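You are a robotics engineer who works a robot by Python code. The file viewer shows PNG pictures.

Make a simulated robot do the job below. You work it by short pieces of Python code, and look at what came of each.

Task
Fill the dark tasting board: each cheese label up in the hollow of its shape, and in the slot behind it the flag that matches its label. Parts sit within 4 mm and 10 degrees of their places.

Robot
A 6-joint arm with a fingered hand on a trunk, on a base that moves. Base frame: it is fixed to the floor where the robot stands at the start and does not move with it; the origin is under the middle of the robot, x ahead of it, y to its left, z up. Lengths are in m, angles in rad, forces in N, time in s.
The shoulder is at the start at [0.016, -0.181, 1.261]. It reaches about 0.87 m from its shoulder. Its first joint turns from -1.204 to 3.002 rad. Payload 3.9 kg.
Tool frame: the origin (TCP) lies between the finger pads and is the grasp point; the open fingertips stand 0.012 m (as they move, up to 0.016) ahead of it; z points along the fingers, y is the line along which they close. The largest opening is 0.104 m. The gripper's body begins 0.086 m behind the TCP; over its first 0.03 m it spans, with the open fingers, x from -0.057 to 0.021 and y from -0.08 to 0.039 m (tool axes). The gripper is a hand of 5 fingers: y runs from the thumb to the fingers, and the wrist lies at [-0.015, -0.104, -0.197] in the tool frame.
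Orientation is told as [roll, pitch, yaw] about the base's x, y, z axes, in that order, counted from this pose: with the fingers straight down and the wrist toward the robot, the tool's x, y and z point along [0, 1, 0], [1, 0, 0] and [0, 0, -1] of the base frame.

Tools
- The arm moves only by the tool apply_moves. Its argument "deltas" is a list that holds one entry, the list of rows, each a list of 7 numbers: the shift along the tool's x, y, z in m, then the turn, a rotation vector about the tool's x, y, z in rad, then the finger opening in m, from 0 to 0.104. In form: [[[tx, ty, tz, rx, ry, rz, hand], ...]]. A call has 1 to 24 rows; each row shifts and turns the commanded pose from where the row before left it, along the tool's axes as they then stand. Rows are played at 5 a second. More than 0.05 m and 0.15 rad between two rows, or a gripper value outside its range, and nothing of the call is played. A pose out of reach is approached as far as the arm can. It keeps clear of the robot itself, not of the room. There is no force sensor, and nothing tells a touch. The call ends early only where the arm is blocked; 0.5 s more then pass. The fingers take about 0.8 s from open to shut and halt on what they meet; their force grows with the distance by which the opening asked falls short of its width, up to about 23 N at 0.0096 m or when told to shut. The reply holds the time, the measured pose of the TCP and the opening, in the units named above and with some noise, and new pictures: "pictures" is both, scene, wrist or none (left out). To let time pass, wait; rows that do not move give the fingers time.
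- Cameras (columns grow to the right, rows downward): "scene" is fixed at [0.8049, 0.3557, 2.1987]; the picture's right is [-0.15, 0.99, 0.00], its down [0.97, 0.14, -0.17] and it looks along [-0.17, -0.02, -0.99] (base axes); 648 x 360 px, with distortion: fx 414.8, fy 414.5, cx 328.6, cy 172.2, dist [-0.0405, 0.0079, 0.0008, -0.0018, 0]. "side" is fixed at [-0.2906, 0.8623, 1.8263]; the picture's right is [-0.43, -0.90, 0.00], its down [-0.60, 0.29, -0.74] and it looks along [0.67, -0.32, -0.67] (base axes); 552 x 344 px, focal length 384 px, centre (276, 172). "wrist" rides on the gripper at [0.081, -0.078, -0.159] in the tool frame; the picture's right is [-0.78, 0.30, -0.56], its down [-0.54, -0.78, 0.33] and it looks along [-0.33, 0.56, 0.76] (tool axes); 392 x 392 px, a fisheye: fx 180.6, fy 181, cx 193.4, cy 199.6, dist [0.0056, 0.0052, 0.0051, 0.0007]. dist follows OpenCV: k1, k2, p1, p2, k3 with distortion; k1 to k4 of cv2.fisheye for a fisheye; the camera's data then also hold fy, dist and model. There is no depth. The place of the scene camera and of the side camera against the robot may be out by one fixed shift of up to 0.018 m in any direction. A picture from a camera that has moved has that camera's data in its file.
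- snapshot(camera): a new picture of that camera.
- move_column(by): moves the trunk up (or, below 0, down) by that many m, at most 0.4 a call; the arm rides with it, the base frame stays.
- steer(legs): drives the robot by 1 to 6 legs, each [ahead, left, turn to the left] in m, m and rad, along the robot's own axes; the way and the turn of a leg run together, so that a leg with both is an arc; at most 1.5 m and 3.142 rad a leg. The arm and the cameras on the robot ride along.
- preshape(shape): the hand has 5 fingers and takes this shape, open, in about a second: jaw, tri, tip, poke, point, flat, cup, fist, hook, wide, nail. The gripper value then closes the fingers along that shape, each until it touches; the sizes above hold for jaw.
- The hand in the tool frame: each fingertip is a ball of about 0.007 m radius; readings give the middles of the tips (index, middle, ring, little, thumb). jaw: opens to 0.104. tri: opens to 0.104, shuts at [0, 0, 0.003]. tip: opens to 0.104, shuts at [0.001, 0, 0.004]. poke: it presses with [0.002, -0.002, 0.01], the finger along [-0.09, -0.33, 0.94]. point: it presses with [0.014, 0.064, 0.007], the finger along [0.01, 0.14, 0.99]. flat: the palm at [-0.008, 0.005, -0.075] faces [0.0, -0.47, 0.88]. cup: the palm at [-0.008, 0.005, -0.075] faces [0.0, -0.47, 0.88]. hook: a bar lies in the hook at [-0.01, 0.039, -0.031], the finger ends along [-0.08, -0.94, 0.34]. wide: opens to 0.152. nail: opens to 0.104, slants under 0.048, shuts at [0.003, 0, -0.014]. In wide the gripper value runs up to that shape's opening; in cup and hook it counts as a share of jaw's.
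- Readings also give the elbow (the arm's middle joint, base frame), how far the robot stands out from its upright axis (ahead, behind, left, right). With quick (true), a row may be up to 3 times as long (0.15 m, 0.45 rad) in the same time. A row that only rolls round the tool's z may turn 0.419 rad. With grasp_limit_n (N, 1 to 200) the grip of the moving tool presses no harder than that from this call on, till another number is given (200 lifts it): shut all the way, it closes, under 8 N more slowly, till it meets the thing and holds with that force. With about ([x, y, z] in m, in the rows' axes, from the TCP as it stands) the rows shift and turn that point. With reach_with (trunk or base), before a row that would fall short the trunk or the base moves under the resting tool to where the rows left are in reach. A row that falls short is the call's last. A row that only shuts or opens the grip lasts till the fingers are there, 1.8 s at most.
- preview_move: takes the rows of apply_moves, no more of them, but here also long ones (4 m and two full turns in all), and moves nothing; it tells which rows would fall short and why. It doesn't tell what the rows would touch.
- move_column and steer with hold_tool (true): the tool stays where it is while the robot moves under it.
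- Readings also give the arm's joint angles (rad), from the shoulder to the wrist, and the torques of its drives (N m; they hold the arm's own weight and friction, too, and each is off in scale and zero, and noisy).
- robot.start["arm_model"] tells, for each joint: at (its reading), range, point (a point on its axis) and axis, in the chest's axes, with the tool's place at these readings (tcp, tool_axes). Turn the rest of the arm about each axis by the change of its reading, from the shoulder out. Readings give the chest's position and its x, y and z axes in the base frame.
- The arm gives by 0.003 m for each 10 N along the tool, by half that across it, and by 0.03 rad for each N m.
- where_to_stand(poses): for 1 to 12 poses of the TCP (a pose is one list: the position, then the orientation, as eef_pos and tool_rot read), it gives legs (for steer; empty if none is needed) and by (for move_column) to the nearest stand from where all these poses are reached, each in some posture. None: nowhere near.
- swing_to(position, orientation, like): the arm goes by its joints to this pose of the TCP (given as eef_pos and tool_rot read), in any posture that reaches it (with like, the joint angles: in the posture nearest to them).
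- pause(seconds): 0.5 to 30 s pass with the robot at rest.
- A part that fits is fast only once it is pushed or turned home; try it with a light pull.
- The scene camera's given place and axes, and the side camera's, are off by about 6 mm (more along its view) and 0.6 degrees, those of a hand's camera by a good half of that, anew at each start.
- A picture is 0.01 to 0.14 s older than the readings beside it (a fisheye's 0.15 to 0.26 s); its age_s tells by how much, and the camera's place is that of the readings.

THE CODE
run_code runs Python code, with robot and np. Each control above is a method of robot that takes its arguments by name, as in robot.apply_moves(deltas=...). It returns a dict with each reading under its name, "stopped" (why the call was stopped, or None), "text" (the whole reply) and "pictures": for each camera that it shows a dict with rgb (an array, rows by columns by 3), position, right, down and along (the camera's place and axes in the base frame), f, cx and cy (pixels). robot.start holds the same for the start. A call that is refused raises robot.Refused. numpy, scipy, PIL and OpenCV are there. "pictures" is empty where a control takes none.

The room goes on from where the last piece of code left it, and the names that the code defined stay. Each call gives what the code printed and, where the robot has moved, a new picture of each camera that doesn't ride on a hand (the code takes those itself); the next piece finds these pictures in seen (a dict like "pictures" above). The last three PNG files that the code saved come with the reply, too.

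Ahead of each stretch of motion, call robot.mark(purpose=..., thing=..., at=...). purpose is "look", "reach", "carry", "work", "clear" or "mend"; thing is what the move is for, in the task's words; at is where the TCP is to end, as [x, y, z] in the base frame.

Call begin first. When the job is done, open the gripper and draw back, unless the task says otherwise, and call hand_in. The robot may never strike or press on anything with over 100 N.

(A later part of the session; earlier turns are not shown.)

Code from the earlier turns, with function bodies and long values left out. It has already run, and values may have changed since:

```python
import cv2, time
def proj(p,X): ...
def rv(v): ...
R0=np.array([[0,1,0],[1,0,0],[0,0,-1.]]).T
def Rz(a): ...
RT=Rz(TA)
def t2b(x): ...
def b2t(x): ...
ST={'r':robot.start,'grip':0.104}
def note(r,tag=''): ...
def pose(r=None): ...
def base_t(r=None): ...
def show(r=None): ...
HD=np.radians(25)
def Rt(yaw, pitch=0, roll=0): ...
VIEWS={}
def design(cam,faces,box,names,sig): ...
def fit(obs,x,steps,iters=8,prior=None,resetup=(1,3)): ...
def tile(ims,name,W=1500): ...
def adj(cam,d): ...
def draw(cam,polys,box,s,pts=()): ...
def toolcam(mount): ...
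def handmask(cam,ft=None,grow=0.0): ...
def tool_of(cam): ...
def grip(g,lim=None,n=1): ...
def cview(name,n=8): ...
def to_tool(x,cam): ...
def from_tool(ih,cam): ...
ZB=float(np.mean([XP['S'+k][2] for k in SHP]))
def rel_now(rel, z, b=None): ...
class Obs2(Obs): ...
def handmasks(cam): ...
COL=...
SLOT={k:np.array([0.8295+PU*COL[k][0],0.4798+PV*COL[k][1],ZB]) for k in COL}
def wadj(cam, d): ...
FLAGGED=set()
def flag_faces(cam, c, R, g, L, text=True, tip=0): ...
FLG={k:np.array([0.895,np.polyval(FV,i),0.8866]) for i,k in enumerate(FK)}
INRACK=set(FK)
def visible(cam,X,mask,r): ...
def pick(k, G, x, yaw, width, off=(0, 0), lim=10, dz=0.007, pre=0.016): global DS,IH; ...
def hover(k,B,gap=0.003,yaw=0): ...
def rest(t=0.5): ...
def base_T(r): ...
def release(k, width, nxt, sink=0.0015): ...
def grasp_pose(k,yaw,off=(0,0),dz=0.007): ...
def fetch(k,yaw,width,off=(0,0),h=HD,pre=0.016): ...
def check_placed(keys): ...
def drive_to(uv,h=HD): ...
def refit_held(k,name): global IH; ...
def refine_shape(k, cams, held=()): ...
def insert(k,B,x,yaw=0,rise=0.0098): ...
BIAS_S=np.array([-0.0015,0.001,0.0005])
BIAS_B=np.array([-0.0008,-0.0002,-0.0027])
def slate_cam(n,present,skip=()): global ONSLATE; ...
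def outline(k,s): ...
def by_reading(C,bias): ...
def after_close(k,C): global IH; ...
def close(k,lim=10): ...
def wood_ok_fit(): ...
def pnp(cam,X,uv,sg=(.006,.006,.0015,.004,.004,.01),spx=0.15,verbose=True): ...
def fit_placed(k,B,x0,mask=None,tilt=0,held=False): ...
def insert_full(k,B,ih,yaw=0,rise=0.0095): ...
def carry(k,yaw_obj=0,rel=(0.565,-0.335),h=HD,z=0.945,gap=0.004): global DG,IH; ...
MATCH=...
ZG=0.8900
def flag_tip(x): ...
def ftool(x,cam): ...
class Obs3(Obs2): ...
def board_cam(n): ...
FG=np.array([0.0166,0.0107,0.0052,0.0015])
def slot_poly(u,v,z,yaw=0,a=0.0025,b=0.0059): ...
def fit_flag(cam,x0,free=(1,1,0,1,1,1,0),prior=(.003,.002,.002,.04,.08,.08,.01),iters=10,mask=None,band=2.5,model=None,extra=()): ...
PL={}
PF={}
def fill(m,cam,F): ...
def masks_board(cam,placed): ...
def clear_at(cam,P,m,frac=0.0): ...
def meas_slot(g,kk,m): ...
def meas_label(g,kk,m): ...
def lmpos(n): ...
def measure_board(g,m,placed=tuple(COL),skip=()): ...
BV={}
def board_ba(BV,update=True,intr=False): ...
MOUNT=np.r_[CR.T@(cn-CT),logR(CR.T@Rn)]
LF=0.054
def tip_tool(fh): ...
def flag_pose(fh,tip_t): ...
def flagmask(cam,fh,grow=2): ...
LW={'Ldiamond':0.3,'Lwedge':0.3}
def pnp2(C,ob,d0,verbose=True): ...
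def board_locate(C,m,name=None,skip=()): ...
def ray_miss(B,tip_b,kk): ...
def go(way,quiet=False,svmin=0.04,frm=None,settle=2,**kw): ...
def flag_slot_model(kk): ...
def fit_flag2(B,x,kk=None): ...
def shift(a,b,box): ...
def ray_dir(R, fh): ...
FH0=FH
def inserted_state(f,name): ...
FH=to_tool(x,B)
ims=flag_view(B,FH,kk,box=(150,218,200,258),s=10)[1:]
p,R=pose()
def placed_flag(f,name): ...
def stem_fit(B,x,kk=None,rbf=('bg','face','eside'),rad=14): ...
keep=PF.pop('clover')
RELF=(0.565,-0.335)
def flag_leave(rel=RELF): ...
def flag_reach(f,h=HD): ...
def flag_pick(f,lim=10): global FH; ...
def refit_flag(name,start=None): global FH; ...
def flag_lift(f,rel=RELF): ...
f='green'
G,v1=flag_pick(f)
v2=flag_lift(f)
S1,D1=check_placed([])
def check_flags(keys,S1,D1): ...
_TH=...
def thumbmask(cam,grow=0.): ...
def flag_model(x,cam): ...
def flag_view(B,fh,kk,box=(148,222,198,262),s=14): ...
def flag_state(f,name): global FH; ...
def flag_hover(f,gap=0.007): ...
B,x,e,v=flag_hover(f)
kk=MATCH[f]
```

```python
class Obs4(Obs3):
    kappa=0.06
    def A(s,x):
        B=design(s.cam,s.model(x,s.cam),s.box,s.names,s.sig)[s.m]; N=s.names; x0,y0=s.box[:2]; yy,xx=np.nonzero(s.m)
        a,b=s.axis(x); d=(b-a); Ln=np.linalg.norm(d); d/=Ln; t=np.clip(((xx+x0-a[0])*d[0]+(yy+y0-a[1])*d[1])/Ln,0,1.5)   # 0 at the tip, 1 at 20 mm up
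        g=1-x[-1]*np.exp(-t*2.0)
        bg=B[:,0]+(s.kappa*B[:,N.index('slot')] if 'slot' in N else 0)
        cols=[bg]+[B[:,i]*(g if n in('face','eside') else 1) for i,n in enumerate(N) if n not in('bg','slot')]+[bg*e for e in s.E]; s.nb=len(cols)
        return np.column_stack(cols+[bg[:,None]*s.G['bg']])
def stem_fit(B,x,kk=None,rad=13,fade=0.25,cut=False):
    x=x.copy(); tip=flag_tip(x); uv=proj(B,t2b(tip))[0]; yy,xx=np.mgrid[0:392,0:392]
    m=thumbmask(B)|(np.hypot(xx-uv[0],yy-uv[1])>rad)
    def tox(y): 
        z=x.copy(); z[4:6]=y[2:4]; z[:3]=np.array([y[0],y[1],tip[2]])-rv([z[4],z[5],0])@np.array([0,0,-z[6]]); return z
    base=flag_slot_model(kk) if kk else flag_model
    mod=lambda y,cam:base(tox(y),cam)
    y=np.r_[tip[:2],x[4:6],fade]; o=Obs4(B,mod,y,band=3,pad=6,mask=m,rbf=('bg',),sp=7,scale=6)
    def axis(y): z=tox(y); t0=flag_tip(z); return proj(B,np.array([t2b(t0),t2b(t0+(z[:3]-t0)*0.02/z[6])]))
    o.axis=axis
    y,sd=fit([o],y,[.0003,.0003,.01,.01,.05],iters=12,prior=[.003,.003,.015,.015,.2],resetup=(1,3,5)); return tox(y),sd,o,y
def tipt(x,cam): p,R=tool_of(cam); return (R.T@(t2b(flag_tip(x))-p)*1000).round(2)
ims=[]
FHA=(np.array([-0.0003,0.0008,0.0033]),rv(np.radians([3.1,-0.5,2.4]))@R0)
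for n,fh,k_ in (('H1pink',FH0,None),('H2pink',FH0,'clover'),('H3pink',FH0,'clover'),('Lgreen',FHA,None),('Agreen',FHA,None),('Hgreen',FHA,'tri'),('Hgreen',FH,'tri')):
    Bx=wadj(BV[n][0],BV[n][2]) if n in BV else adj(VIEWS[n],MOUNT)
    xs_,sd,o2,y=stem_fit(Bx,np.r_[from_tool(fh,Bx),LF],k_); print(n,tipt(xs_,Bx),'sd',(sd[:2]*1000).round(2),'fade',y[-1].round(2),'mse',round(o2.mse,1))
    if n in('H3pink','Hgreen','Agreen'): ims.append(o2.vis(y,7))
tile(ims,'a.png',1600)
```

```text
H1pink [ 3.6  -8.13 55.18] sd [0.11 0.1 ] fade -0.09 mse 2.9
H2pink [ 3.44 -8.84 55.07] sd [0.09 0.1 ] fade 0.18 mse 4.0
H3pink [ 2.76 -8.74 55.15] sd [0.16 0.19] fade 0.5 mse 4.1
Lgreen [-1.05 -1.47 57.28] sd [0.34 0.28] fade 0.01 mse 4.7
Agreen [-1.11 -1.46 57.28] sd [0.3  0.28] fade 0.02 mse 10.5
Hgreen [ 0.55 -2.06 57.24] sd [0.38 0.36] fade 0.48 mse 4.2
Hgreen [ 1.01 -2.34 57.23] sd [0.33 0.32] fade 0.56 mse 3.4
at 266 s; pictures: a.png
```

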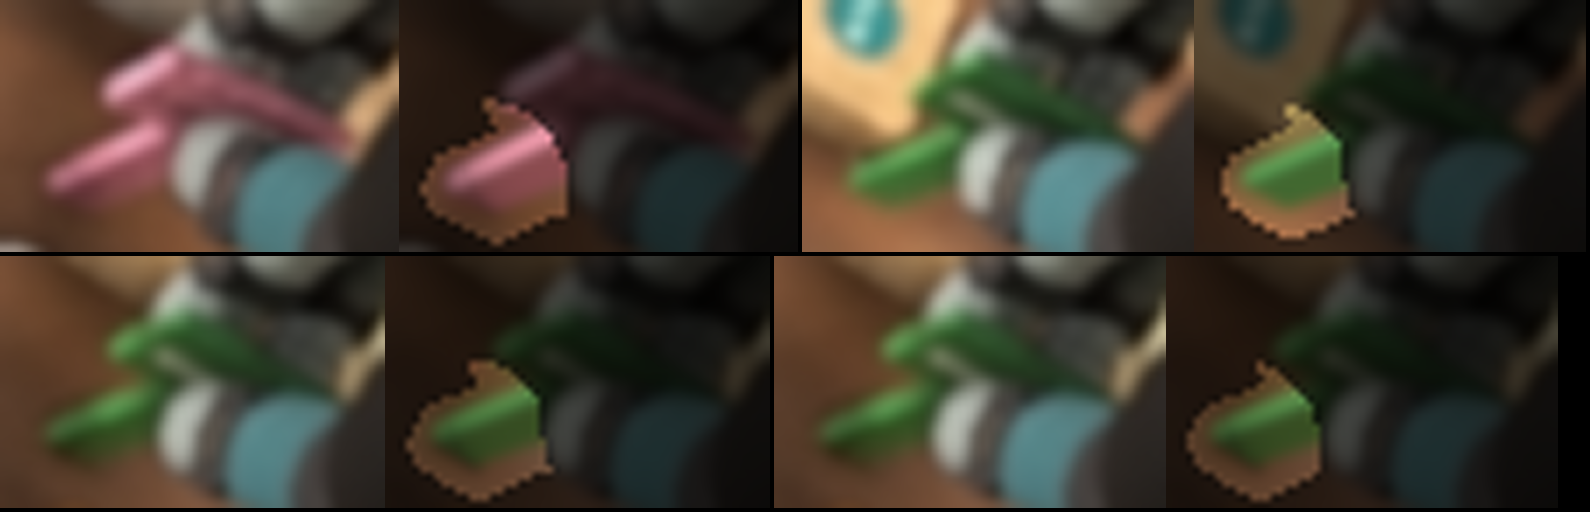

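```python
def grid(n,box=(155,215,215,260),s=8,gain=1.0):
    v=dict(VIEWS[n]); v['rgb']=255*(v['rgb']/255)**gain; im=draw(v,[],box,s)
    for gx in range(0,im.shape[1],5*s): im[::4,gx]=(255,255,0)
    for gy in range(0,im.shape[0],5*s): im[gy,::4]=(255,255,0)
    return im
tile([grid(n) for n in('Lgreen','Agreen')]+[grid('Hgreen',gain=0.7)]+[grid(n) for n in('Mpink',)]+[grid('H2pink',gain=0.8),grid('H3pink',gain=0.8)],'a.png',1500)
for n in('Ggreen','Lgreen','Agreen','Hgreen'): print(np.array(VIEWS[n]['r']['fingertips'])[[0,1,4]].ravel())
```

```text
[ 0.0093  0.0073  0.004  -0.0084  0.0072  0.0041  0.0002 -0.0074  0.0025]
[ 0.0081  0.0073  0.004  -0.0084  0.0072  0.0041 -0.0001 -0.0058  0.0037]
[ 0.009   0.0071  0.0042 -0.0093  0.008   0.0038  0.0006 -0.007   0.0024]
[ 0.009   0.0071  0.0042 -0.0093  0.008   0.0038  0.0006 -0.007   0.0024]
at 266 s; pictures: a.png
```

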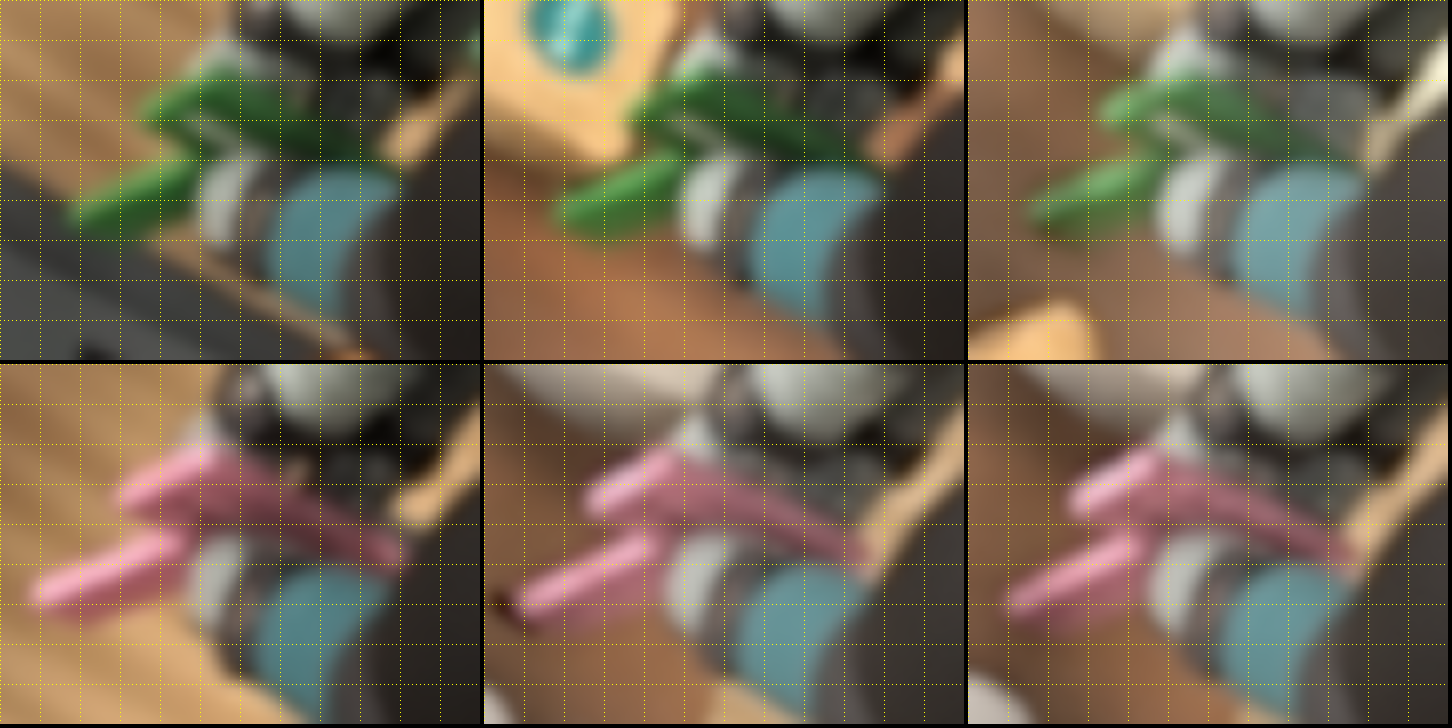

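```python
def set_tip(fh,tip_xy):
    t=tip_tool(fh); return (fh[0]+np.array([tip_xy[0]-t[0],tip_xy[1]-t[1],0]),fh[1])
def flag_enter(f,B,depth=0.004):
    kk=MATCH[f]; p0,R_0=tool_of(B); rd=ray_dir(R_0,FH); tt=R_0@tip_tool(FH); S=t2b(SLOT[kk]); gap=(p0+tt)[2]-ZB
    g1=min(gap,0.004); way=[(S+rd*g1-tt,R_0,0.0,0.003),(S-rd*0.0005-tt,R_0,0.0,0.002),(S-rd*0.0005-tt-[0,0,depth-0.0005],R_0,0.0,0.002)]
    go(way,frm=(p0,R_0),settle=3)
def inserted_state(f,name):
    kk=MATCH[f]; C=cview(name); B=board_locate(C,handmask(C)|flagmask(C,FH),name)
    x0=np.r_[from_tool(FH,B),LF]; print('expected tip',((flag_tip(x0)-SLOT[kk])*1000).round(2),'head was',(FH[0]*1000).round(1))
    mod=lambda x,cam:[(slot_poly(*SLOT[kk]),{'slot':1,'_nobox':1})]+flag_model(np.r_[x[:6],min(LF,x[2]-ZB)],cam)
    x,sd,o=fit_flag(B,x0,prior=(.002,.002,.002,.02,.05,.05,.01),model=mod,iters=12)
    xb=x.copy(); xb[6]=x[2]-ZB
    print(ftool(x,B),'at board level',((flag_tip(xb)-SLOT[kk])*1000).round(2),'yaw,tilt',np.degrees(x[3:6]).round(1),'torq',ST['r']['joint torques'],round(o.mse,1))
    B['vis']=o.vis(x,8); return B,x
FH=set_tip((FH[0],rv(np.radians([3.0,0.0,2.8]))@R0),(0.0005,-0.002)); x=np.r_[from_tool(FH,B),LF]; print(ray_miss(B,t2b(flag_tip(x)),kk)*1000)
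flag_enter(f,B)
B,x=inserted_state(f,'I1'+f)
def bright(B,g=0.7): B=dict(B); B['rgb']=255*(B['rgb']/255)**g; return B
tile(flag_view(bright(B),FH,kk,box=(150,218,200,258),s=12),'a.png',1500)
```

```text
[0.637  0.4799]
t 268.1 tcp_t [0.8292 0.6537 0.8997] rpy_t [ 0.57 -3.04  2.08] w 0.0 base [0.1764 0.7151 0.4443] q [ 0.42  0.19  1.62 -0.07 -1.37  0.39]
pnp mm [-0.5  0.6  0.4] deg [ 0.05 -0.11  0.17] sd [0.13 0.11 0.18] {'Lrect': 0.12, 'Ltri': 0.32, 'Sround': 0.01, 'Lround': 0.33, 'Sheart': 0.06, 'Lheart': 0.13, 'Shalf': 0.04, 'Lhalf': 0.05, 'Ldiamond': 0.28}
expected tip [-0.22 -0.16 -3.96] head was [0.4 0.8 3.3]
head [0.3 0.1 3.2] rot [3.4 1.6 3.5] L 54.0 tip [ 1.86 -3.03 57.1 ] at board level [-1.29  1.    0.04] yaw,tilt [-1.1  2.2  0.3] torq [14.26, 3.22, 0.62, 7.14, -0.94, 0.7, -0.05] 12.5
at 268 s; pictures: scene, side, a.png
```

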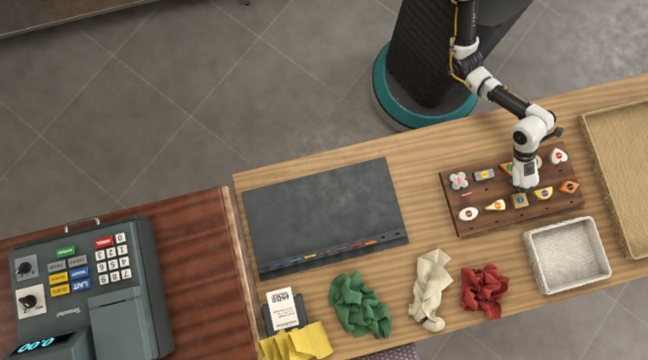

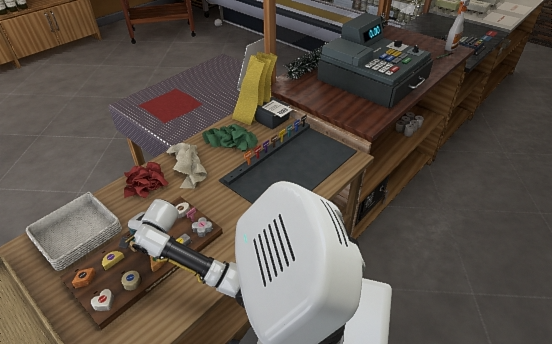

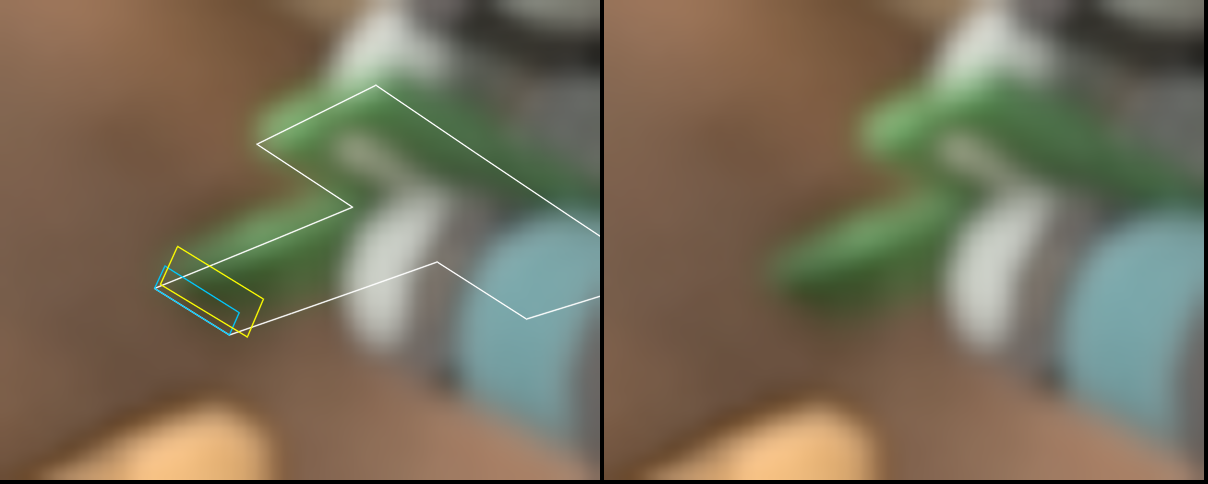

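```python
def tq(): t=np.array(ST['r']['joint torques']); return t[[0,3,4,5]]
def push_home(f,d=0.0085):
    robot.mark(purpose='work',thing=f+' flag',at=(pose()[0]-[0,0,d]).tolist())
    t0=tq(); p,R=pose(); go([(p-[0,0,d],R,0.0,0.003)],settle=1,quiet=True); dt=tq()-t0; print('went',((pose()[0]-p)[2]*1000).round(1),'torque change',dt); return dt
def flag_release(f):
    robot.mark(purpose='clear',thing=f+' flag',at=(pose()[0]+[0,0,0.05]).tolist())
    note(robot.apply_moves(deltas=[[[0.]*6+[0.024]]*3]),'open'); ST['grip']=0.024; FLAGGED.add(MATCH[f])
    return placed_flag(f,'O'+f)
dt=push_home(f)
if dt[1]<-0.6 or dt[3]<-0.2:
    Bo=flag_release(f); vo=Bo['vis']
    f='yellow'; flag_leave(); flag_reach(f); G,v1=flag_pick(f); v2=flag_lift(f)
    S1,D1=check_placed([]); check_flags(['tri'],S1,D1)
    tile([vo,v1,v2,draw(D1,[],(120,190,230,290),5)],'a.png',1600)
```

```text
went -8.0 torque change [-0.34  0.32  0.07  0.14]
at 269 s; pictures: scene, side
```

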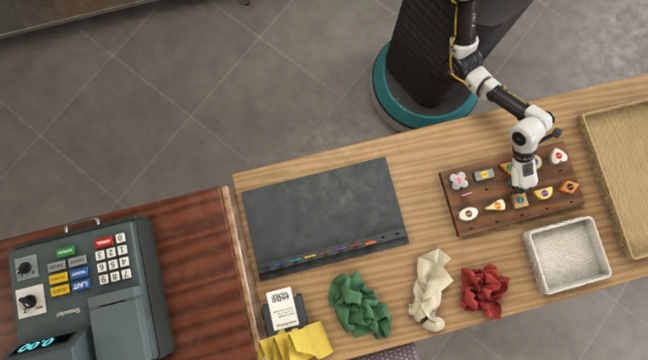

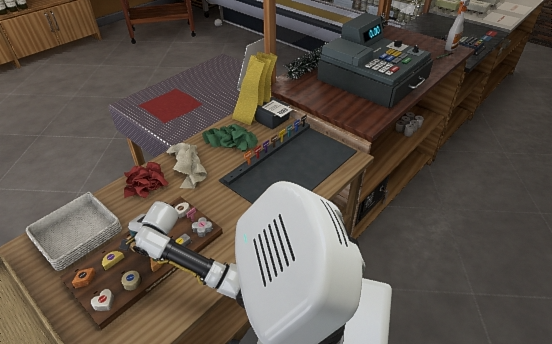

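```python
dt=push_home(f,0.0025); print(tq())
B,x=inserted_state(f,'I2'+f); print(x[:3],b2t(tool_of(B)[0]))
tile(flag_view(bright(B),FH,kk,box=(150,218,200,258),s=12),'a.png',1500)
```

```text
went -2.8 torque change [-1.58 -1.62  0.15 -0.31]
[12.34  5.84 -0.72  0.53]
pnp mm [-0.6 -0.3  2.5] deg [-0.05  0.02  0.04] sd [0.13 0.1  0.19] {'Lrect': 0.51, 'Ltri': 0.15, 'Sround': 0.1, 'Lround': 0.38, 'Sheart': 0.05, 'Lheart': 0.18, 'Shalf': 0.08, 'Lhalf': 0.13, 'Ldiamond': 0.15}
expected tip [ -0.13   0.44 -12.64] head was [0.4 0.8 3.3]
head [ 0.6 -0.   3.2] rot [2.5 0.2 4. ] L 54.0 tip [ 0.84 -2.36 57.15] at board level [-0.68  0.57  0.01] yaw,tilt [-1.8  0.9 -0.8] torq [12.34, 3.7, 0.69, 5.84, -0.72, 0.53, -0.05] 12.4
[0.828  0.6553 0.8855] [0.8279 0.6547 0.8887]
at 270 s; pictures: scene, side, a.png
```

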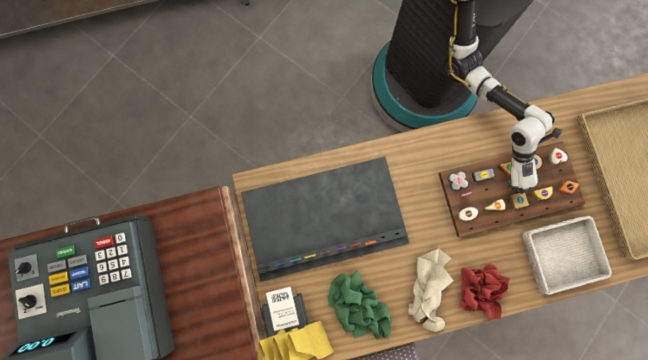

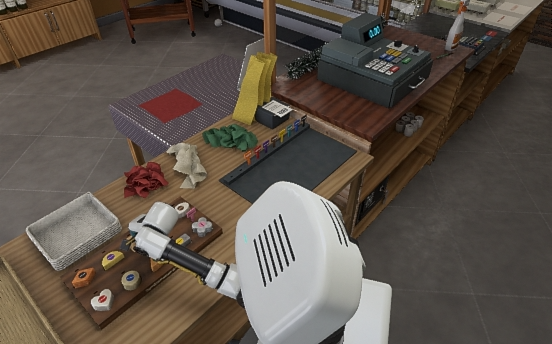

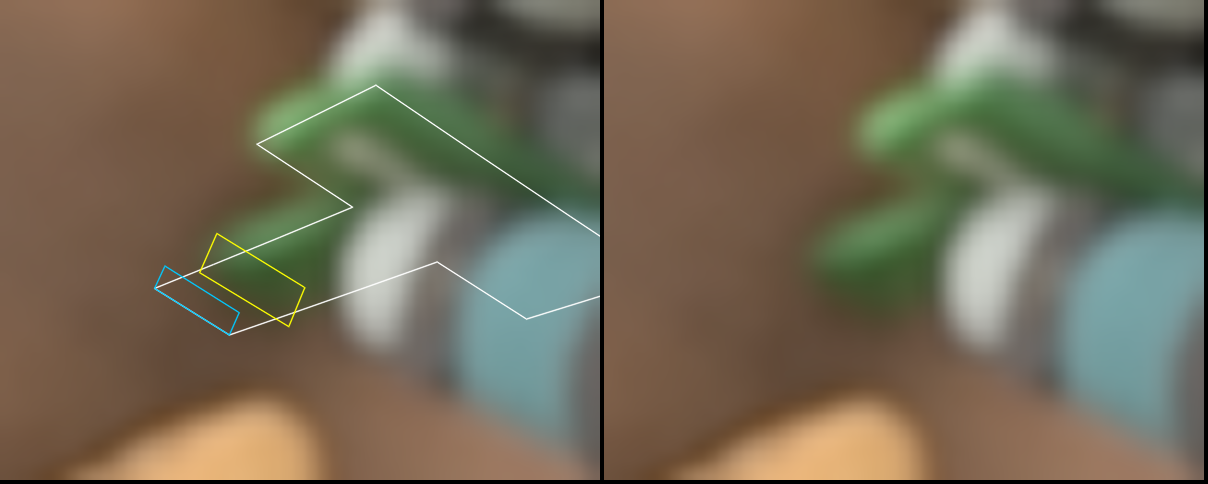

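```python
Bo=flag_release(f); vo=Bo['vis']
f='yellow'; flag_leave(); flag_reach(f); G,v1=flag_pick(f); v2=flag_lift(f)
S1,D1=check_placed([]); check_flags(['tri'],S1,D1)
tile([vo,v1,v2,draw(D1,[],(120,190,230,290),5)],'a.png',1600)
```

```text
pnp mm [-0.4  0.3 -0.4] deg [-0.02 -0.11 -0.02] sd [0.15 0.11 0.19] {'Lrect': 0.3, 'Ltri': 0.35, 'Sround': 0.19, 'Lround': 0.3, 'Sheart': 0.1, 'Lheart': 0.13, 'Shalf': 0.03, 'Lhalf': 0.18, 'Ldiamond': 0.11}
placed green foot [ 0.8 -0.1] head height 42.3 tilt,yaw [-0.1 -1.1  1. ] 4.9
t 272.8 tcp_t [0.8308 0.6552 0.9394] rpy_t [ 0.   -0.11  0.7 ] w 0.027 base [0.1764 0.7151 0.4443] q [ 0.52  0.19  1.63 -0.07 -1.53  0.38]
t 278.0 tcp_t [ 0.8966 -0.0416  0.9408] rpy_t [0.   0.   0.36] w 0.027 base [0.2383 0.0255 0.4383] q [ 0.52  0.19  1.63 -0.07 -1.53  0.37]
t 279.3 tcp_t [ 0.8965 -0.0486  0.8888] rpy_t [ 0.    0.11 -0.15] w 0.0241 base [0.2383 0.0257 0.4383] q [ 0.46  0.19  1.56 -0.08 -1.39  0.4 ]
grip 281.1 0.0 [ 0.0086  0.0049  0.0048 -0.009   0.0071  0.0041 -0.0004 -0.0086  0.0027]
in rack head [ 0.3 -2.1  2.9] rot [-0.7  1.5 -2.5] L 43.0 tip [ 1.42 -1.61 45.88] foot-map [-1.5 -2. ] 8.7
t 282.9 tcp_t [ 0.8931 -0.0366  0.9747] rpy_t [-0.11 -5.27  0.19] w 0.0 base [0.2383 0.0257 0.4383] q [ 0.52  0.16  1.73 -0.13 -1.55  0.37]
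Lyellow head [-1.5 -1.   3. ] rot [ 2.4  0.6 -4.8] L 54.0 tip [-1.03 -3.33 56.95] 11.9 6.8
tri head height 42.5 tilt [-0.7 -0.3] [1.8, 5.3]
at 283 s; pictures: scene, side, a.png
```

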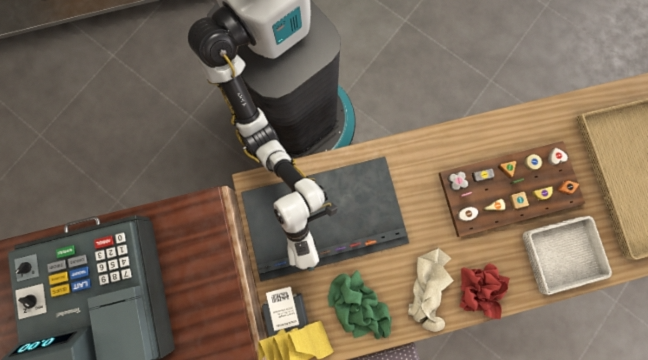

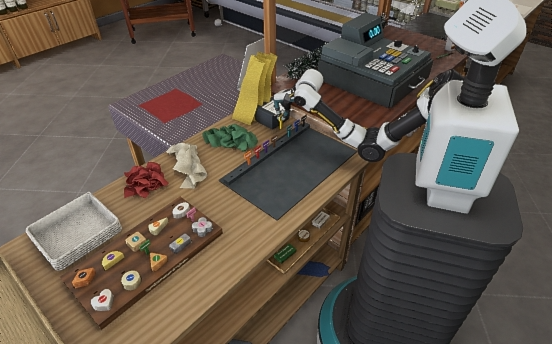

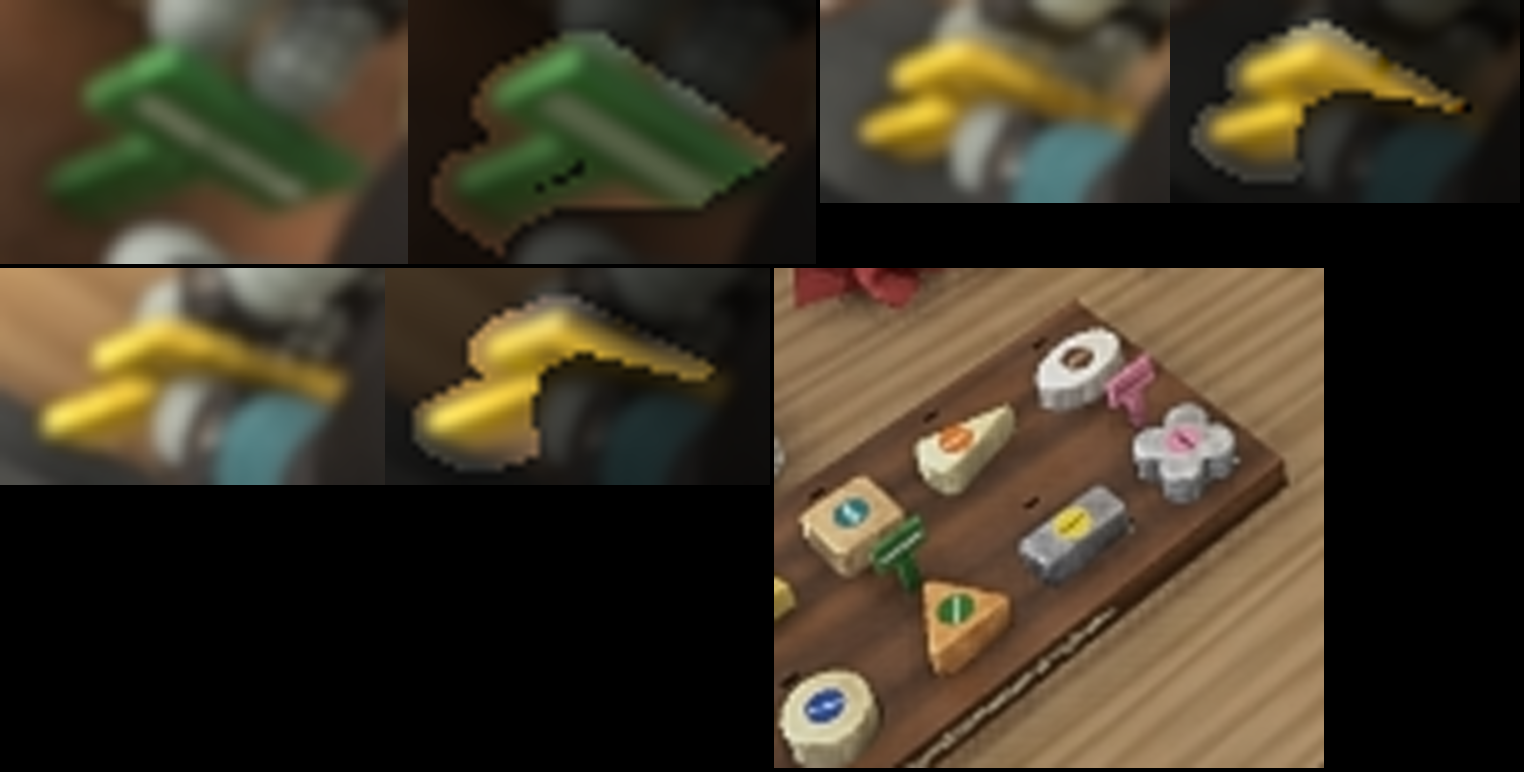

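```python
from scipy.sparse import lil_matrix
def label_ba(verbose=True):
    vs=[n for n in BV if len(BV[n][1])>=3]; names=['L'+k_ for k_ in COL]; X0=np.array([PL[a[1:]][:3] for a in names]); nv=len(vs)
    cams={n:adj(VIEWS[n],MOUNT) for n in vs}
    def f_(x):
        D=x[:6*nv].reshape(-1,6); X=(X0+x[6*nv:].reshape(-1,3))@RT.T; r=[]
        for i,n in enumerate(vs):
            ob=BV[n][1]; w=np.array([0.07 if a[0]=='S' else 0.12 for a in ob])[:,None]; P=np.array([lmpos(a) if a[0]=='S' else X[names.index(a)] for a in ob])
            r.append(((proj(wadj(cams[n],D[i]),P)-np.array(list(ob.values())))/w).ravel()); r.append(D[i]/(np.array([.004,.004,.003,.002,.002,.002])*(3 if n[0]=='A' or n in('W6','Hsquare') else 1)))
        return np.concatenate(r+[x[6*nv:]/0.002])
    m=sum(2*len(BV[n][1])+6 for n in vs)+30; Sp=lil_matrix((m,6*nv+30)); o=0
    for i,n in enumerate(vs):
        k_=2*len(BV[n][1])+6; Sp[o:o+k_,6*i:6*i+6]=1
        for j,a in enumerate(BV[n][1]):
            if a[0]=='L': c=6*nv+3*names.index(a); Sp[o+2*j:o+2*j+2,c:c+3]=1
        o+=k_
    for j in range(30): Sp[o+j,6*nv+j]=1
    x=np.r_[np.concatenate([BV[n][2] for n in vs]),np.zeros(30)]
    from scipy.optimize._numdiff import approx_derivative
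    for it_ in range(12):
        r=f_(x); J=approx_derivative(f_,x,method='2-point',abs_step=1e-6,sparsity=Sp).toarray(); w=1/(1+(r/2.5)**2)
        x=x-np.linalg.solve((J*w[:,None]).T@J,(J*w[:,None]).T@r)
    D=x[:6*nv].reshape(-1,6); dX=x[6*nv:].reshape(-1,3)
    for j,a in enumerate(names): PL[a[1:]][:3]+=dX[j]
    E={}
    for i,n in enumerate(vs):
        BV[n]=(cams[n],BV[n][1],D[i])
        for a,uv in BV[n][1].items(): E.setdefault(a,[]).append(np.linalg.norm(proj(wadj(cams[n],D[i]),lmpos(a))[0]-uv))
    for a in E:
        if a[0]=='L': LW[a]=float(np.clip(np.median(E[a])*1.1,0.08,0.4)) if len(E[a])>=4 else 0.2
    if verbose: print({a:(len(E[a]),round(float(np.median(E[a])),2)) for a in sorted(E)},'\n',{a:(dX[j]*1000).round(1).tolist() for j,a in enumerate(names)})
t=time.time(); label_ba(); print(time.time()-t)
def flag_state(f,name):
    global FH
    kk=MATCH[f]; C=cview(name); B=board_locate(C,handmask(C)|flagmask(C,FH),name)
    x0=np.r_[from_tool(FH,B),LF]; x,o=fit_flag2(B,x0,kk); xs,sd,o2,y=stem_fit(B,x0,kk); xs,sd,o2,y=stem_fit(B,xs,kk)
    print('whole',ftool(x,B),round(o.mse,1),'| stem tip',tipt(xs,B),'sd',(sd[:2]*1000).round(2),'fade',y[-1].round(2),round(o2.mse,1),'| before',(tip_tool(FH)*1000).round(1))
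    x[:3]+=flag_tip(xs)-flag_tip(x); FH=to_tool(x,B); tip=flag_tip(x); e=tip-SLOT[kk]
    print('tip err mm',(e*1000).round(2),'ray miss',(ray_miss(B,t2b(tip),kk)*1000).round(2),'yaw,tilt',np.degrees(x[3:6]).round(1),'torq',tq())
    B['vis']=o2.vis(y,7)
    return B,x,e
def flag_hover(f,gap=0.009):
    kk=MATCH[f]; pt,Rp=flag_pose(FH,SLOT[kk]+[0,0,gap])
    p,R=drive_to(b2t(pt)); v=refit_flag('A'+f)
    pt,Rp=flag_pose(FH,SLOT[kk]+[0,0,gap]); pt=pt+t2b([0.002,-0.002,0])
    go([(pt+[0,0,0.025],Rp,0.0),(pt,Rp,0.0,0.015)],frm=(p+t2b(BIAS_B),R),settle=4)
    B,x,e=flag_state(f,'H'+f); return B,x,e,v
B,x,e,v=flag_hover(f); kk=MATCH[f]
tile(flag_view(bright(B),FH,kk,s=12)+[v,B['vis']],'a.png',1500)
```

```text
{'Lclover': (7, 0.15), 'Ldiamond': (12, 0.13), 'Lhalf': (18, 0.07), 'Lheart': (9, 0.06), 'Loval': (4, 0.08), 'Lrect': (23, 0.14), 'Lround': (7, 0.15), 'Lsquare': (18, 0.11), 'Ltri': (8, 0.23), 'Lwedge': (9, 0.12), 'Sclover': (14, 0.04), 'Sdiamond': (18, 0.06), 'Shalf': (26, 0.06), 'Sheart': (19, 0.07), 'Soval': (4, 0.1), 'Srect': (26, 0.07), 'Sround': (21, 0.04), 'Ssquare': (11, 0.06), 'Stri': (24, 0.06), 'Swedge': (13, 0.08)} 
 {'Lclover': [0.6, -1.0, -0.4], 'Lrect': [-0.1, 0.2, 0.2], 'Ltri': [-0.1, 0.0, 0.2], 'Lround': [0.2, 0.3, -0.3], 'Lheart': [0.0, -0.1, 0.0], 'Loval': [-0.1, 0.1, 0.2], 'Lwedge': [-0.4, -0.4, 0.6], 'Lsquare': [0.1, -0.0, -0.0], 'Lhalf': [-0.0, -0.0, 0.1], 'Ldiamond': [0.0, -0.3, -0.1]}
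1.7605407238006592
t 286.5 tcp_t [0.8301 0.5643 0.9733] rpy_t [ 0.11 -5.1  -0.44] w 0.0 base [0.1766 0.6287 0.4343] q [ 0.52  0.17  1.73 -0.13 -1.55  0.37]
Ayellow head [-0.3 -1.3  3. ] rot [ 3.1 -0.7 -5.7] L 54.0 tip [-1.11 -4.18 56.89] 9.3 4.2
t 288.2 tcp_t [0.8329 0.5673 0.9139] rpy_t [ 0.57 -3.04 -5.66] w 0.0 base [0.1766 0.6286 0.4343] q [ 0.47  0.13  1.6  -0.2  -1.42  0.48]
pnp mm [0.1 0.7 0.2] deg [-0.   -0.07  0.18] sd [0.13 0.13 0.17] {'Lclover': 0.37, 'Lrect': 0.21, 'Ltri': 0.23, 'Sround': 0.1, 'Lround': 0.47, 'Swedge': 0.07, 'Lwedge': 0.06, 'Lsquare': 0.04, 'Shalf': 0.04, 'Lhalf': 0.16, 'Sdiamond': 0.14, 'Ldiamond': 0.13}
whole head [ 0.8 -1.7  3. ] rot [ 2.9 -1.6 -4.5] L 54.0 tip [-0.75 -4.38 56.87] 10.6 | stem tip [-0.73 -3.85 56.91] sd [0.13 0.15] fade 0.28 3.5 | before [-1.1 -4.2 56.9]
tip err mm [ 2.22  0.03 10.17] ray miss [ 5.86 -4.16] yaw,tilt [-1.1 -1.2 -0.2] torq [15.06  7.07 -0.99  0.71]
at 288 s; pictures: scene, side, a.png
```

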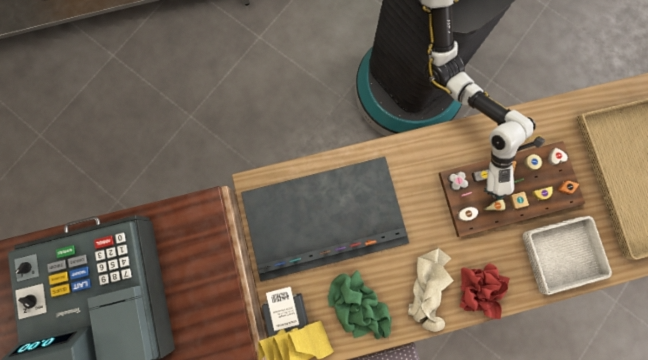

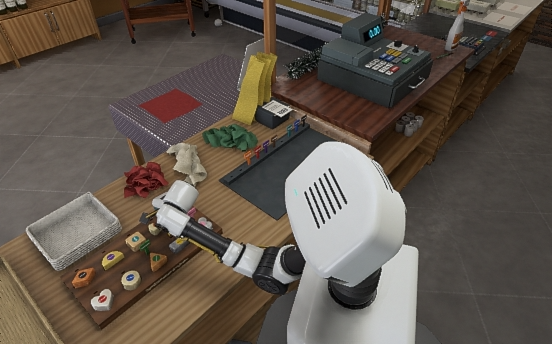

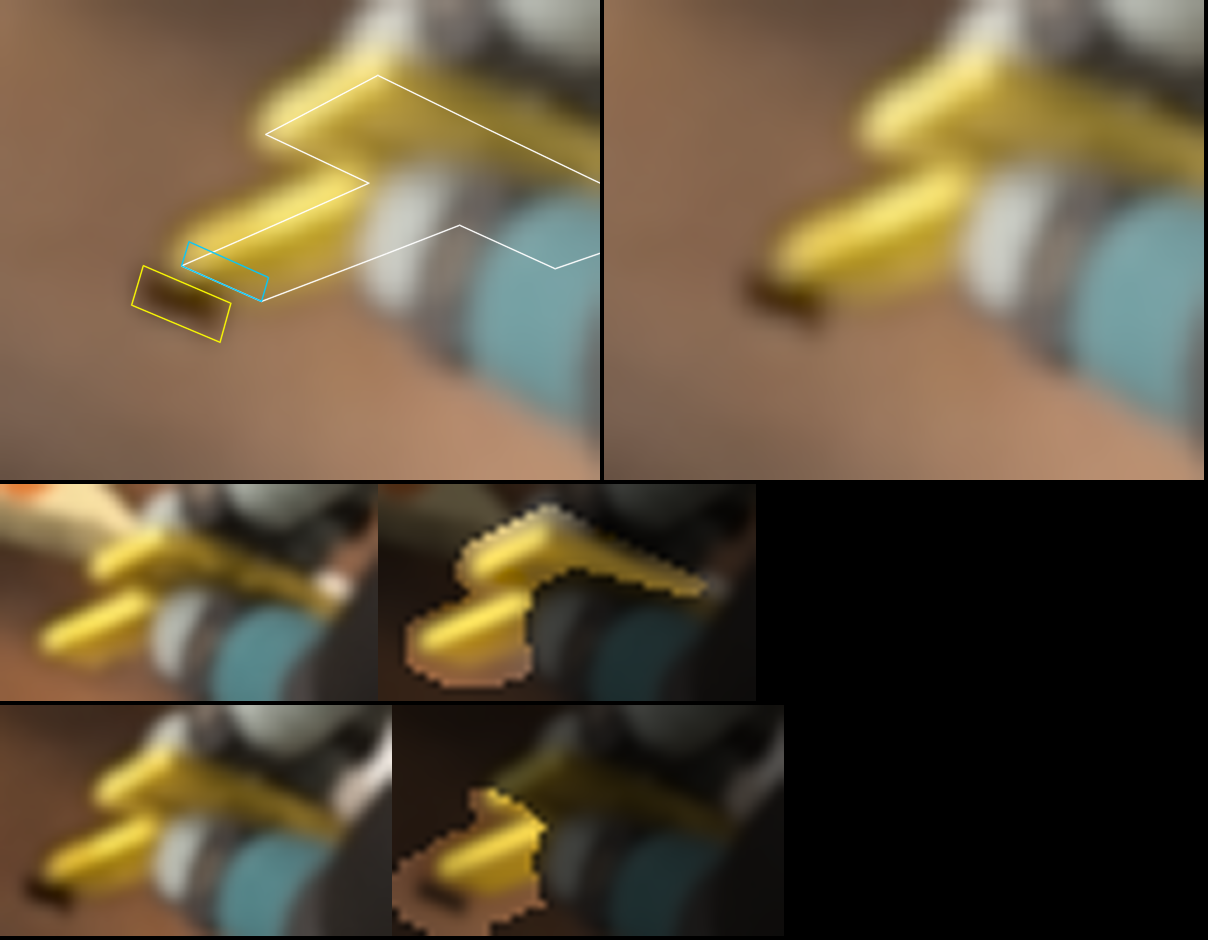

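```python
def flag_enter(f,B,depth=0.004,g1=0.003):
    kk=MATCH[f]; p0,R_0=tool_of(B); rd=ray_dir(R_0,FH); tt=R_0@tip_tool(FH); S=t2b(SLOT[kk]); gap=(p0+tt)[2]-ZB; g1=min(gap,g1); t0=tq(); z0=pose()[0][2]
    way=[(S+rd*g1-tt,R_0,0.0,0.004),(S+rd*(g1-0.0007)-tt,R_0,0.0,0.0008),(S-rd*0.001-tt,R_0,0.0,0.002),(S-rd*0.001-tt-[0,0,depth-0.001],R_0,0.0,0.002)]
    go(way,frm=(p0,R_0),settle=1,quiet=True); dt=tq()-t0; short=(pose()[0][2]-z0)+gap+depth
    print('entered: torque change',dt,'short by mm',round(short*1000,1)); return (dt[1]>-0.8 and dt[3]>-0.22 and short<0.0025)
def flag_finish(f,B):
    if not flag_enter(f,B): return False
    dt=push_home(f,0.0095)
    if not(dt[1]<-0.6 or dt[3]<-0.2): dt=dt+push_home(f,0.002)
    return bool(dt[1]<-0.6 or dt[3]<-0.2)
ok=flag_finish(f,B); print(ok)
if ok:
    Bo=flag_release(f); tile([Bo['vis'],draw(bright(Bo),[],(130,190,240,280),5)],'a.png')
else:
    rest(0.5); B,x=inserted_state(f,'I1'+f); tile(flag_view(bright(B),FH,kk,box=(150,218,200,258),s=12),'a.png',1500)
```

```text
entered: torque change [-0.66 -0.03 -0.04 -0.02] short by mm 1.2
went -9.9 torque change [ 0.22 -0.46  0.02 -0.03]
went -0.3 torque change [-2.19 -0.3   0.19 -0.25]
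True
pnp mm [-0.9  0.2  0.8] deg [-0.02 -0.02 -0.06] sd [0.12 0.1  0.17] {'Lclover': 0.11, 'Lrect': 0.7, 'Ltri': 0.19, 'Sround': 0.07, 'Lround': 0.53, 'Swedge': 0.17, 'Lsquare': 0.2, 'Shalf': 0.03, 'Lhalf': 0.14, 'Sdiamond': 0.03, 'Ldiamond': 0.15}
placed yellow foot [-0.5 -0.2] head height 43.2 tilt,yaw [ 0.1 -0.6  1. ] 4.2
at 294 s; pictures: scene, side, a.png
```

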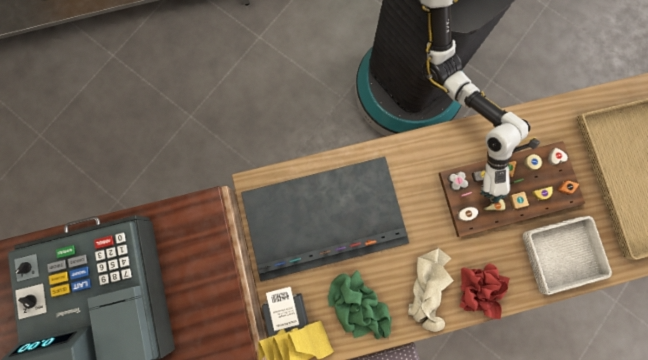

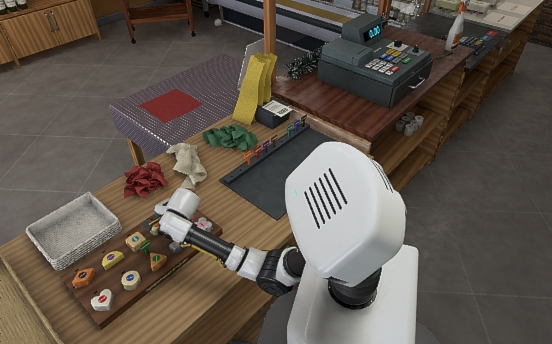

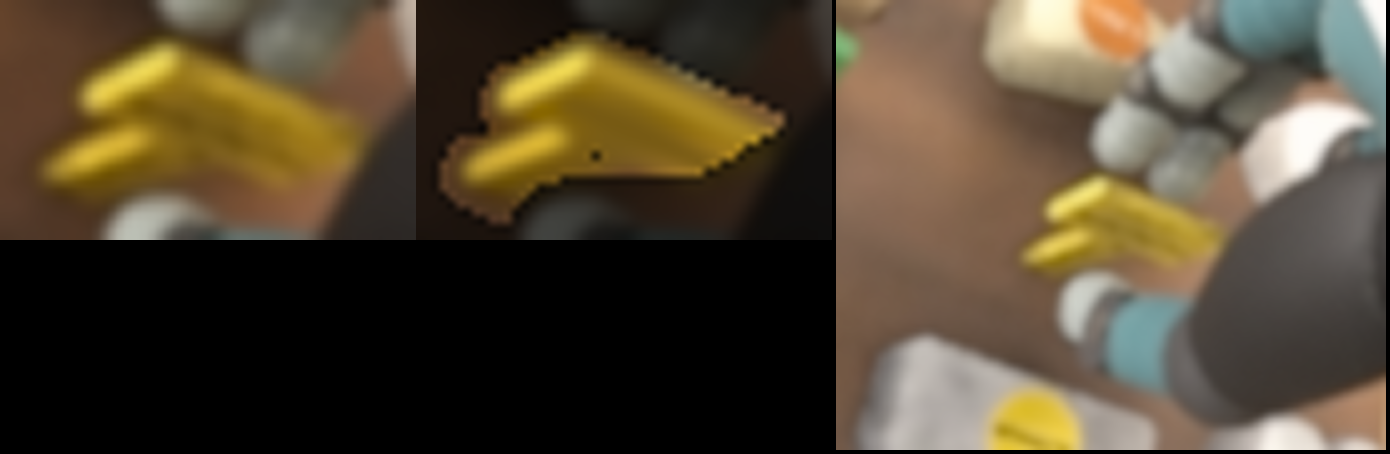

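```python
RELB=(0.585,-0.395)
def own_slot(B,x,kk):
    mod=lambda y,cam:[(slot_poly(y[0],y[1],ZB),{'slot':1})]+[(f_[0],{**f_[1],'_nobox':1}) for f_ in flag_model(x,cam)]
    uv=proj(B,t2b(SLOT[kk]))[0]; yy,xx=np.mgrid[0:392,0:392]; m=thumbmask(B)|(np.hypot(xx-uv[0],yy-uv[1])>8)|masks_board(B,COL)[0]
    y=np.r_[SLOT[kk][:2],0.2]; o=Obs4(B,mod,y,band=3,pad=6,mask=m,rbf=('bg',),sp=8,scale=6); t0=flag_tip(x); o.axis=lambda y:proj(B,np.array([t2b(t0),t2b(t0+(x[:3]-t0)*0.02/x[6])]))
    y,sd=fit([o],y,[.0003,.0003,.05],iters=8,prior=[.002,.002,.2]); return y[:2],sd[:2],o
def flag_state(f,name):
    global FH
    kk=MATCH[f]; C=cview(name); B=board_locate(C,handmask(C)|flagmask(C,FH),name)
    x0=np.r_[from_tool(FH,B),LF]; x,o=fit_flag2(B,x0,kk); xs,sd,o2,y=stem_fit(B,x0,kk); xs,sd,o2,y=stem_fit(B,xs,kk)
    s_,ssd,o3=own_slot(B,xs,kk); print('own slot off mm',((s_-SLOT[kk][:2])*1000).round(2),(ssd*1000).round(2),round(o3.mse,1))
    if 'S'+kk not in BV[name][1] and ssd.max()<0.0003 and o3.mse<5:
        ih=to_tool(xs,B); iw=to_tool(x,B); ob=BV[name][1]; ob['S'+kk]=proj(B,t2b([*s_,ZB]))[0]; g=by_reading(C,BIAS_B)
        B,d=pnp2(C,ob,np.r_[b2t(g['position']-C['position']),0,0,0]); BV[name]=(C,ob,d)
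        x=np.r_[from_tool(iw,B),LF]; xs,sd,o2,y=stem_fit(B,np.r_[from_tool(ih,B),LF],kk)
    print('whole',ftool(x,B),round(o.mse,1),'| stem tip',tipt(xs,B),'sd',(sd[:2]*1000).round(2),'fade',y[-1].round(2),round(o2.mse,1),'| before',(tip_tool(FH)*1000).round(1))
    x[:3]+=flag_tip(xs)-flag_tip(x); FH=to_tool(x,B); tip=flag_tip(x); e=tip-SLOT[kk]
    print('tip err mm',(e*1000).round(2),'ray miss',(ray_miss(B,t2b(tip),kk)*1000).round(2),'yaw,tilt',np.degrees(x[3:6]).round(1),'torq',tq())
    B['vis']=o2.vis(y,7)
    return B,x,e
def flag_finish(f,B):
    if not flag_enter(f,B): return False
    dt=push_home(f,0.0105)
    if not(dt[1]<-0.6 or dt[3]<-0.2): dt=dt+push_home(f,0.002)
    return bool(dt[1]<-0.6 or dt[3]<-0.2 or dt[0]<-1.6)
def flag_lift(f,rel=RELF):
    kk=MATCH[f]; robot.mark(purpose='carry',thing=f+' flag',at=t2b([*SLOT[kk][:2],ZG]).tolist())
    p,R=pose(); Rc_=Rt(0,-3)
    go([(p+[0,0,0.016],R,0.0,0.008),(p+[0,0,0.07],R,0.0,0.025),(rel_now(rel,0.975),Rc_,0.0)],settle=0)
    return refit_flag('L'+f)
def next_flag(f):
    global B,x,kk
    kk=MATCH[f]; rel=RELB if COL[kk][0] else RELF
    flag_leave(); flag_reach(f); G,v1=flag_pick(f); v2=flag_lift(f,rel)
    S1,D1=check_placed([]); check_flags(list(PF)[-1:],S1,D1); label_ba(False)
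    B,x,e,v=flag_hover(f)
    tile(flag_view(bright(B),FH,kk,s=12)+[v2,v,B['vis']],'a.png',1600)
f='brown'; next_flag(f)
```

```text
t 295.5 tcp_t [0.8278 0.5633 0.94  ] rpy_t [-0.   -0.29 -0.15] w 0.0281 base [0.1766 0.6286 0.4343] q [ 0.51  0.18  1.65 -0.08 -1.54  0.38]
t 299.7 tcp_t [ 0.894  -0.0021  0.9399] rpy_t [ 0.06 -0.17 -0.04] w 0.0281 base [0.2446 0.0696 0.4323] q [ 0.51  0.18  1.65 -0.08 -1.54  0.38]
t 301.1 tcp_t [0.8978 0.0031 0.8904] rpy_t [ 0.06 -0.06 -0.04] w 0.0255 base [0.2446 0.0699 0.4323] q [ 0.46  0.16  1.55 -0.1  -1.39  0.4 ]
grip 302.6 0.002 [ 0.0093  0.0062  0.0039 -0.0086  0.0045  0.0042 -0.0001 -0.0094  0.0015]
in rack head [-1.  -3.7  4.5] rot [-4.  -0.7  2.9] L 43.0 tip [-1.54 -0.72 47.38] foot-map [ 1.1 -1.3] 9.7
t 304.7 tcp_t [ 0.9413 -0.0425  0.9742] rpy_t [ 0.17 -2.81  0.13] w 0.0006 base [0.2446 0.0699 0.4323] q [ 0.61  0.32  1.55  0.05 -1.49  0.36]
Lbrown head [-0.5 -2.8  4.5] rot [ 3.6 -0.8  4.9] L 54.0 tip [-1.1  -6.21 58.43] 5.9 2.1
rect head height 43.7 tilt [ 0.3 -0.6] [3.8, 5.9]
t 308.6 tcp_t [0.9418 0.4862 0.974 ] rpy_t [ 0.23 -2.81  0.36] w 0.0009 base [0.2423 0.5898 0.4433] q [ 0.61  0.32  1.56  0.04 -1.49  0.36]
Abrown head [ 0.2 -4.1  4.5] rot [2.9 0.4 6.9] L 54.0 tip [ 0.75 -6.84 58.4 ] 7.5 3.0
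t 310.2 tcp_t [0.9449 0.4776 0.9145] rpy_t [-0.57 -2.81  7.06] w 0.0009 base [0.2423 0.5898 0.4413] q [ 0.53  0.35  1.48  0.14 -1.31  0.26]
pnp mm [-1.1 -0.4  1. ] deg [-0.08 -0.05 -0.04] sd [0.2  0.11 0.32] {'Lclover': 1.39, 'Loval': 0.24, 'Swedge': 0.09, 'Lwedge': 0.06, 'Ssquare': 0.06, 'Lsquare': 0.3, 'Shalf': 0.09}
own slot off mm [-0.2   0.17] [0.07 0.16] 1.6
pnp mm [-1.1 -0.4  1.3] deg [-0.13 -0.1  -0.04] sd [0.16 0.1  0.24] {'Lclover': 1.45, 'Loval': 0.23, 'Swedge': 0.06, 'Lwedge': 0.07, 'Ssquare': 0.07, 'Lsquare': 0.3, 'Shalf': 0.08, 'Soval': 0.07}
whole head [ 0.1 -3.5  4.5] rot [ 2.6 -0.7  6.3] L 54.0 tip [-0.38 -5.99 58.45] 7.2 | stem tip [-0.04 -6.45 58.43] sd [0.21 0.2 ] fade 0.46 2.0 | before [ 0.8 -6.8 58.4]
tip err mm [ 0.56 -4.04 10.23] ray miss [ 4.89 -7.55] yaw,tilt [ 0.6 -1.1 -0.4] torq [15.78  7.05 -0.9   0.73]
at 310 s; pictures: scene, side, a.png
```

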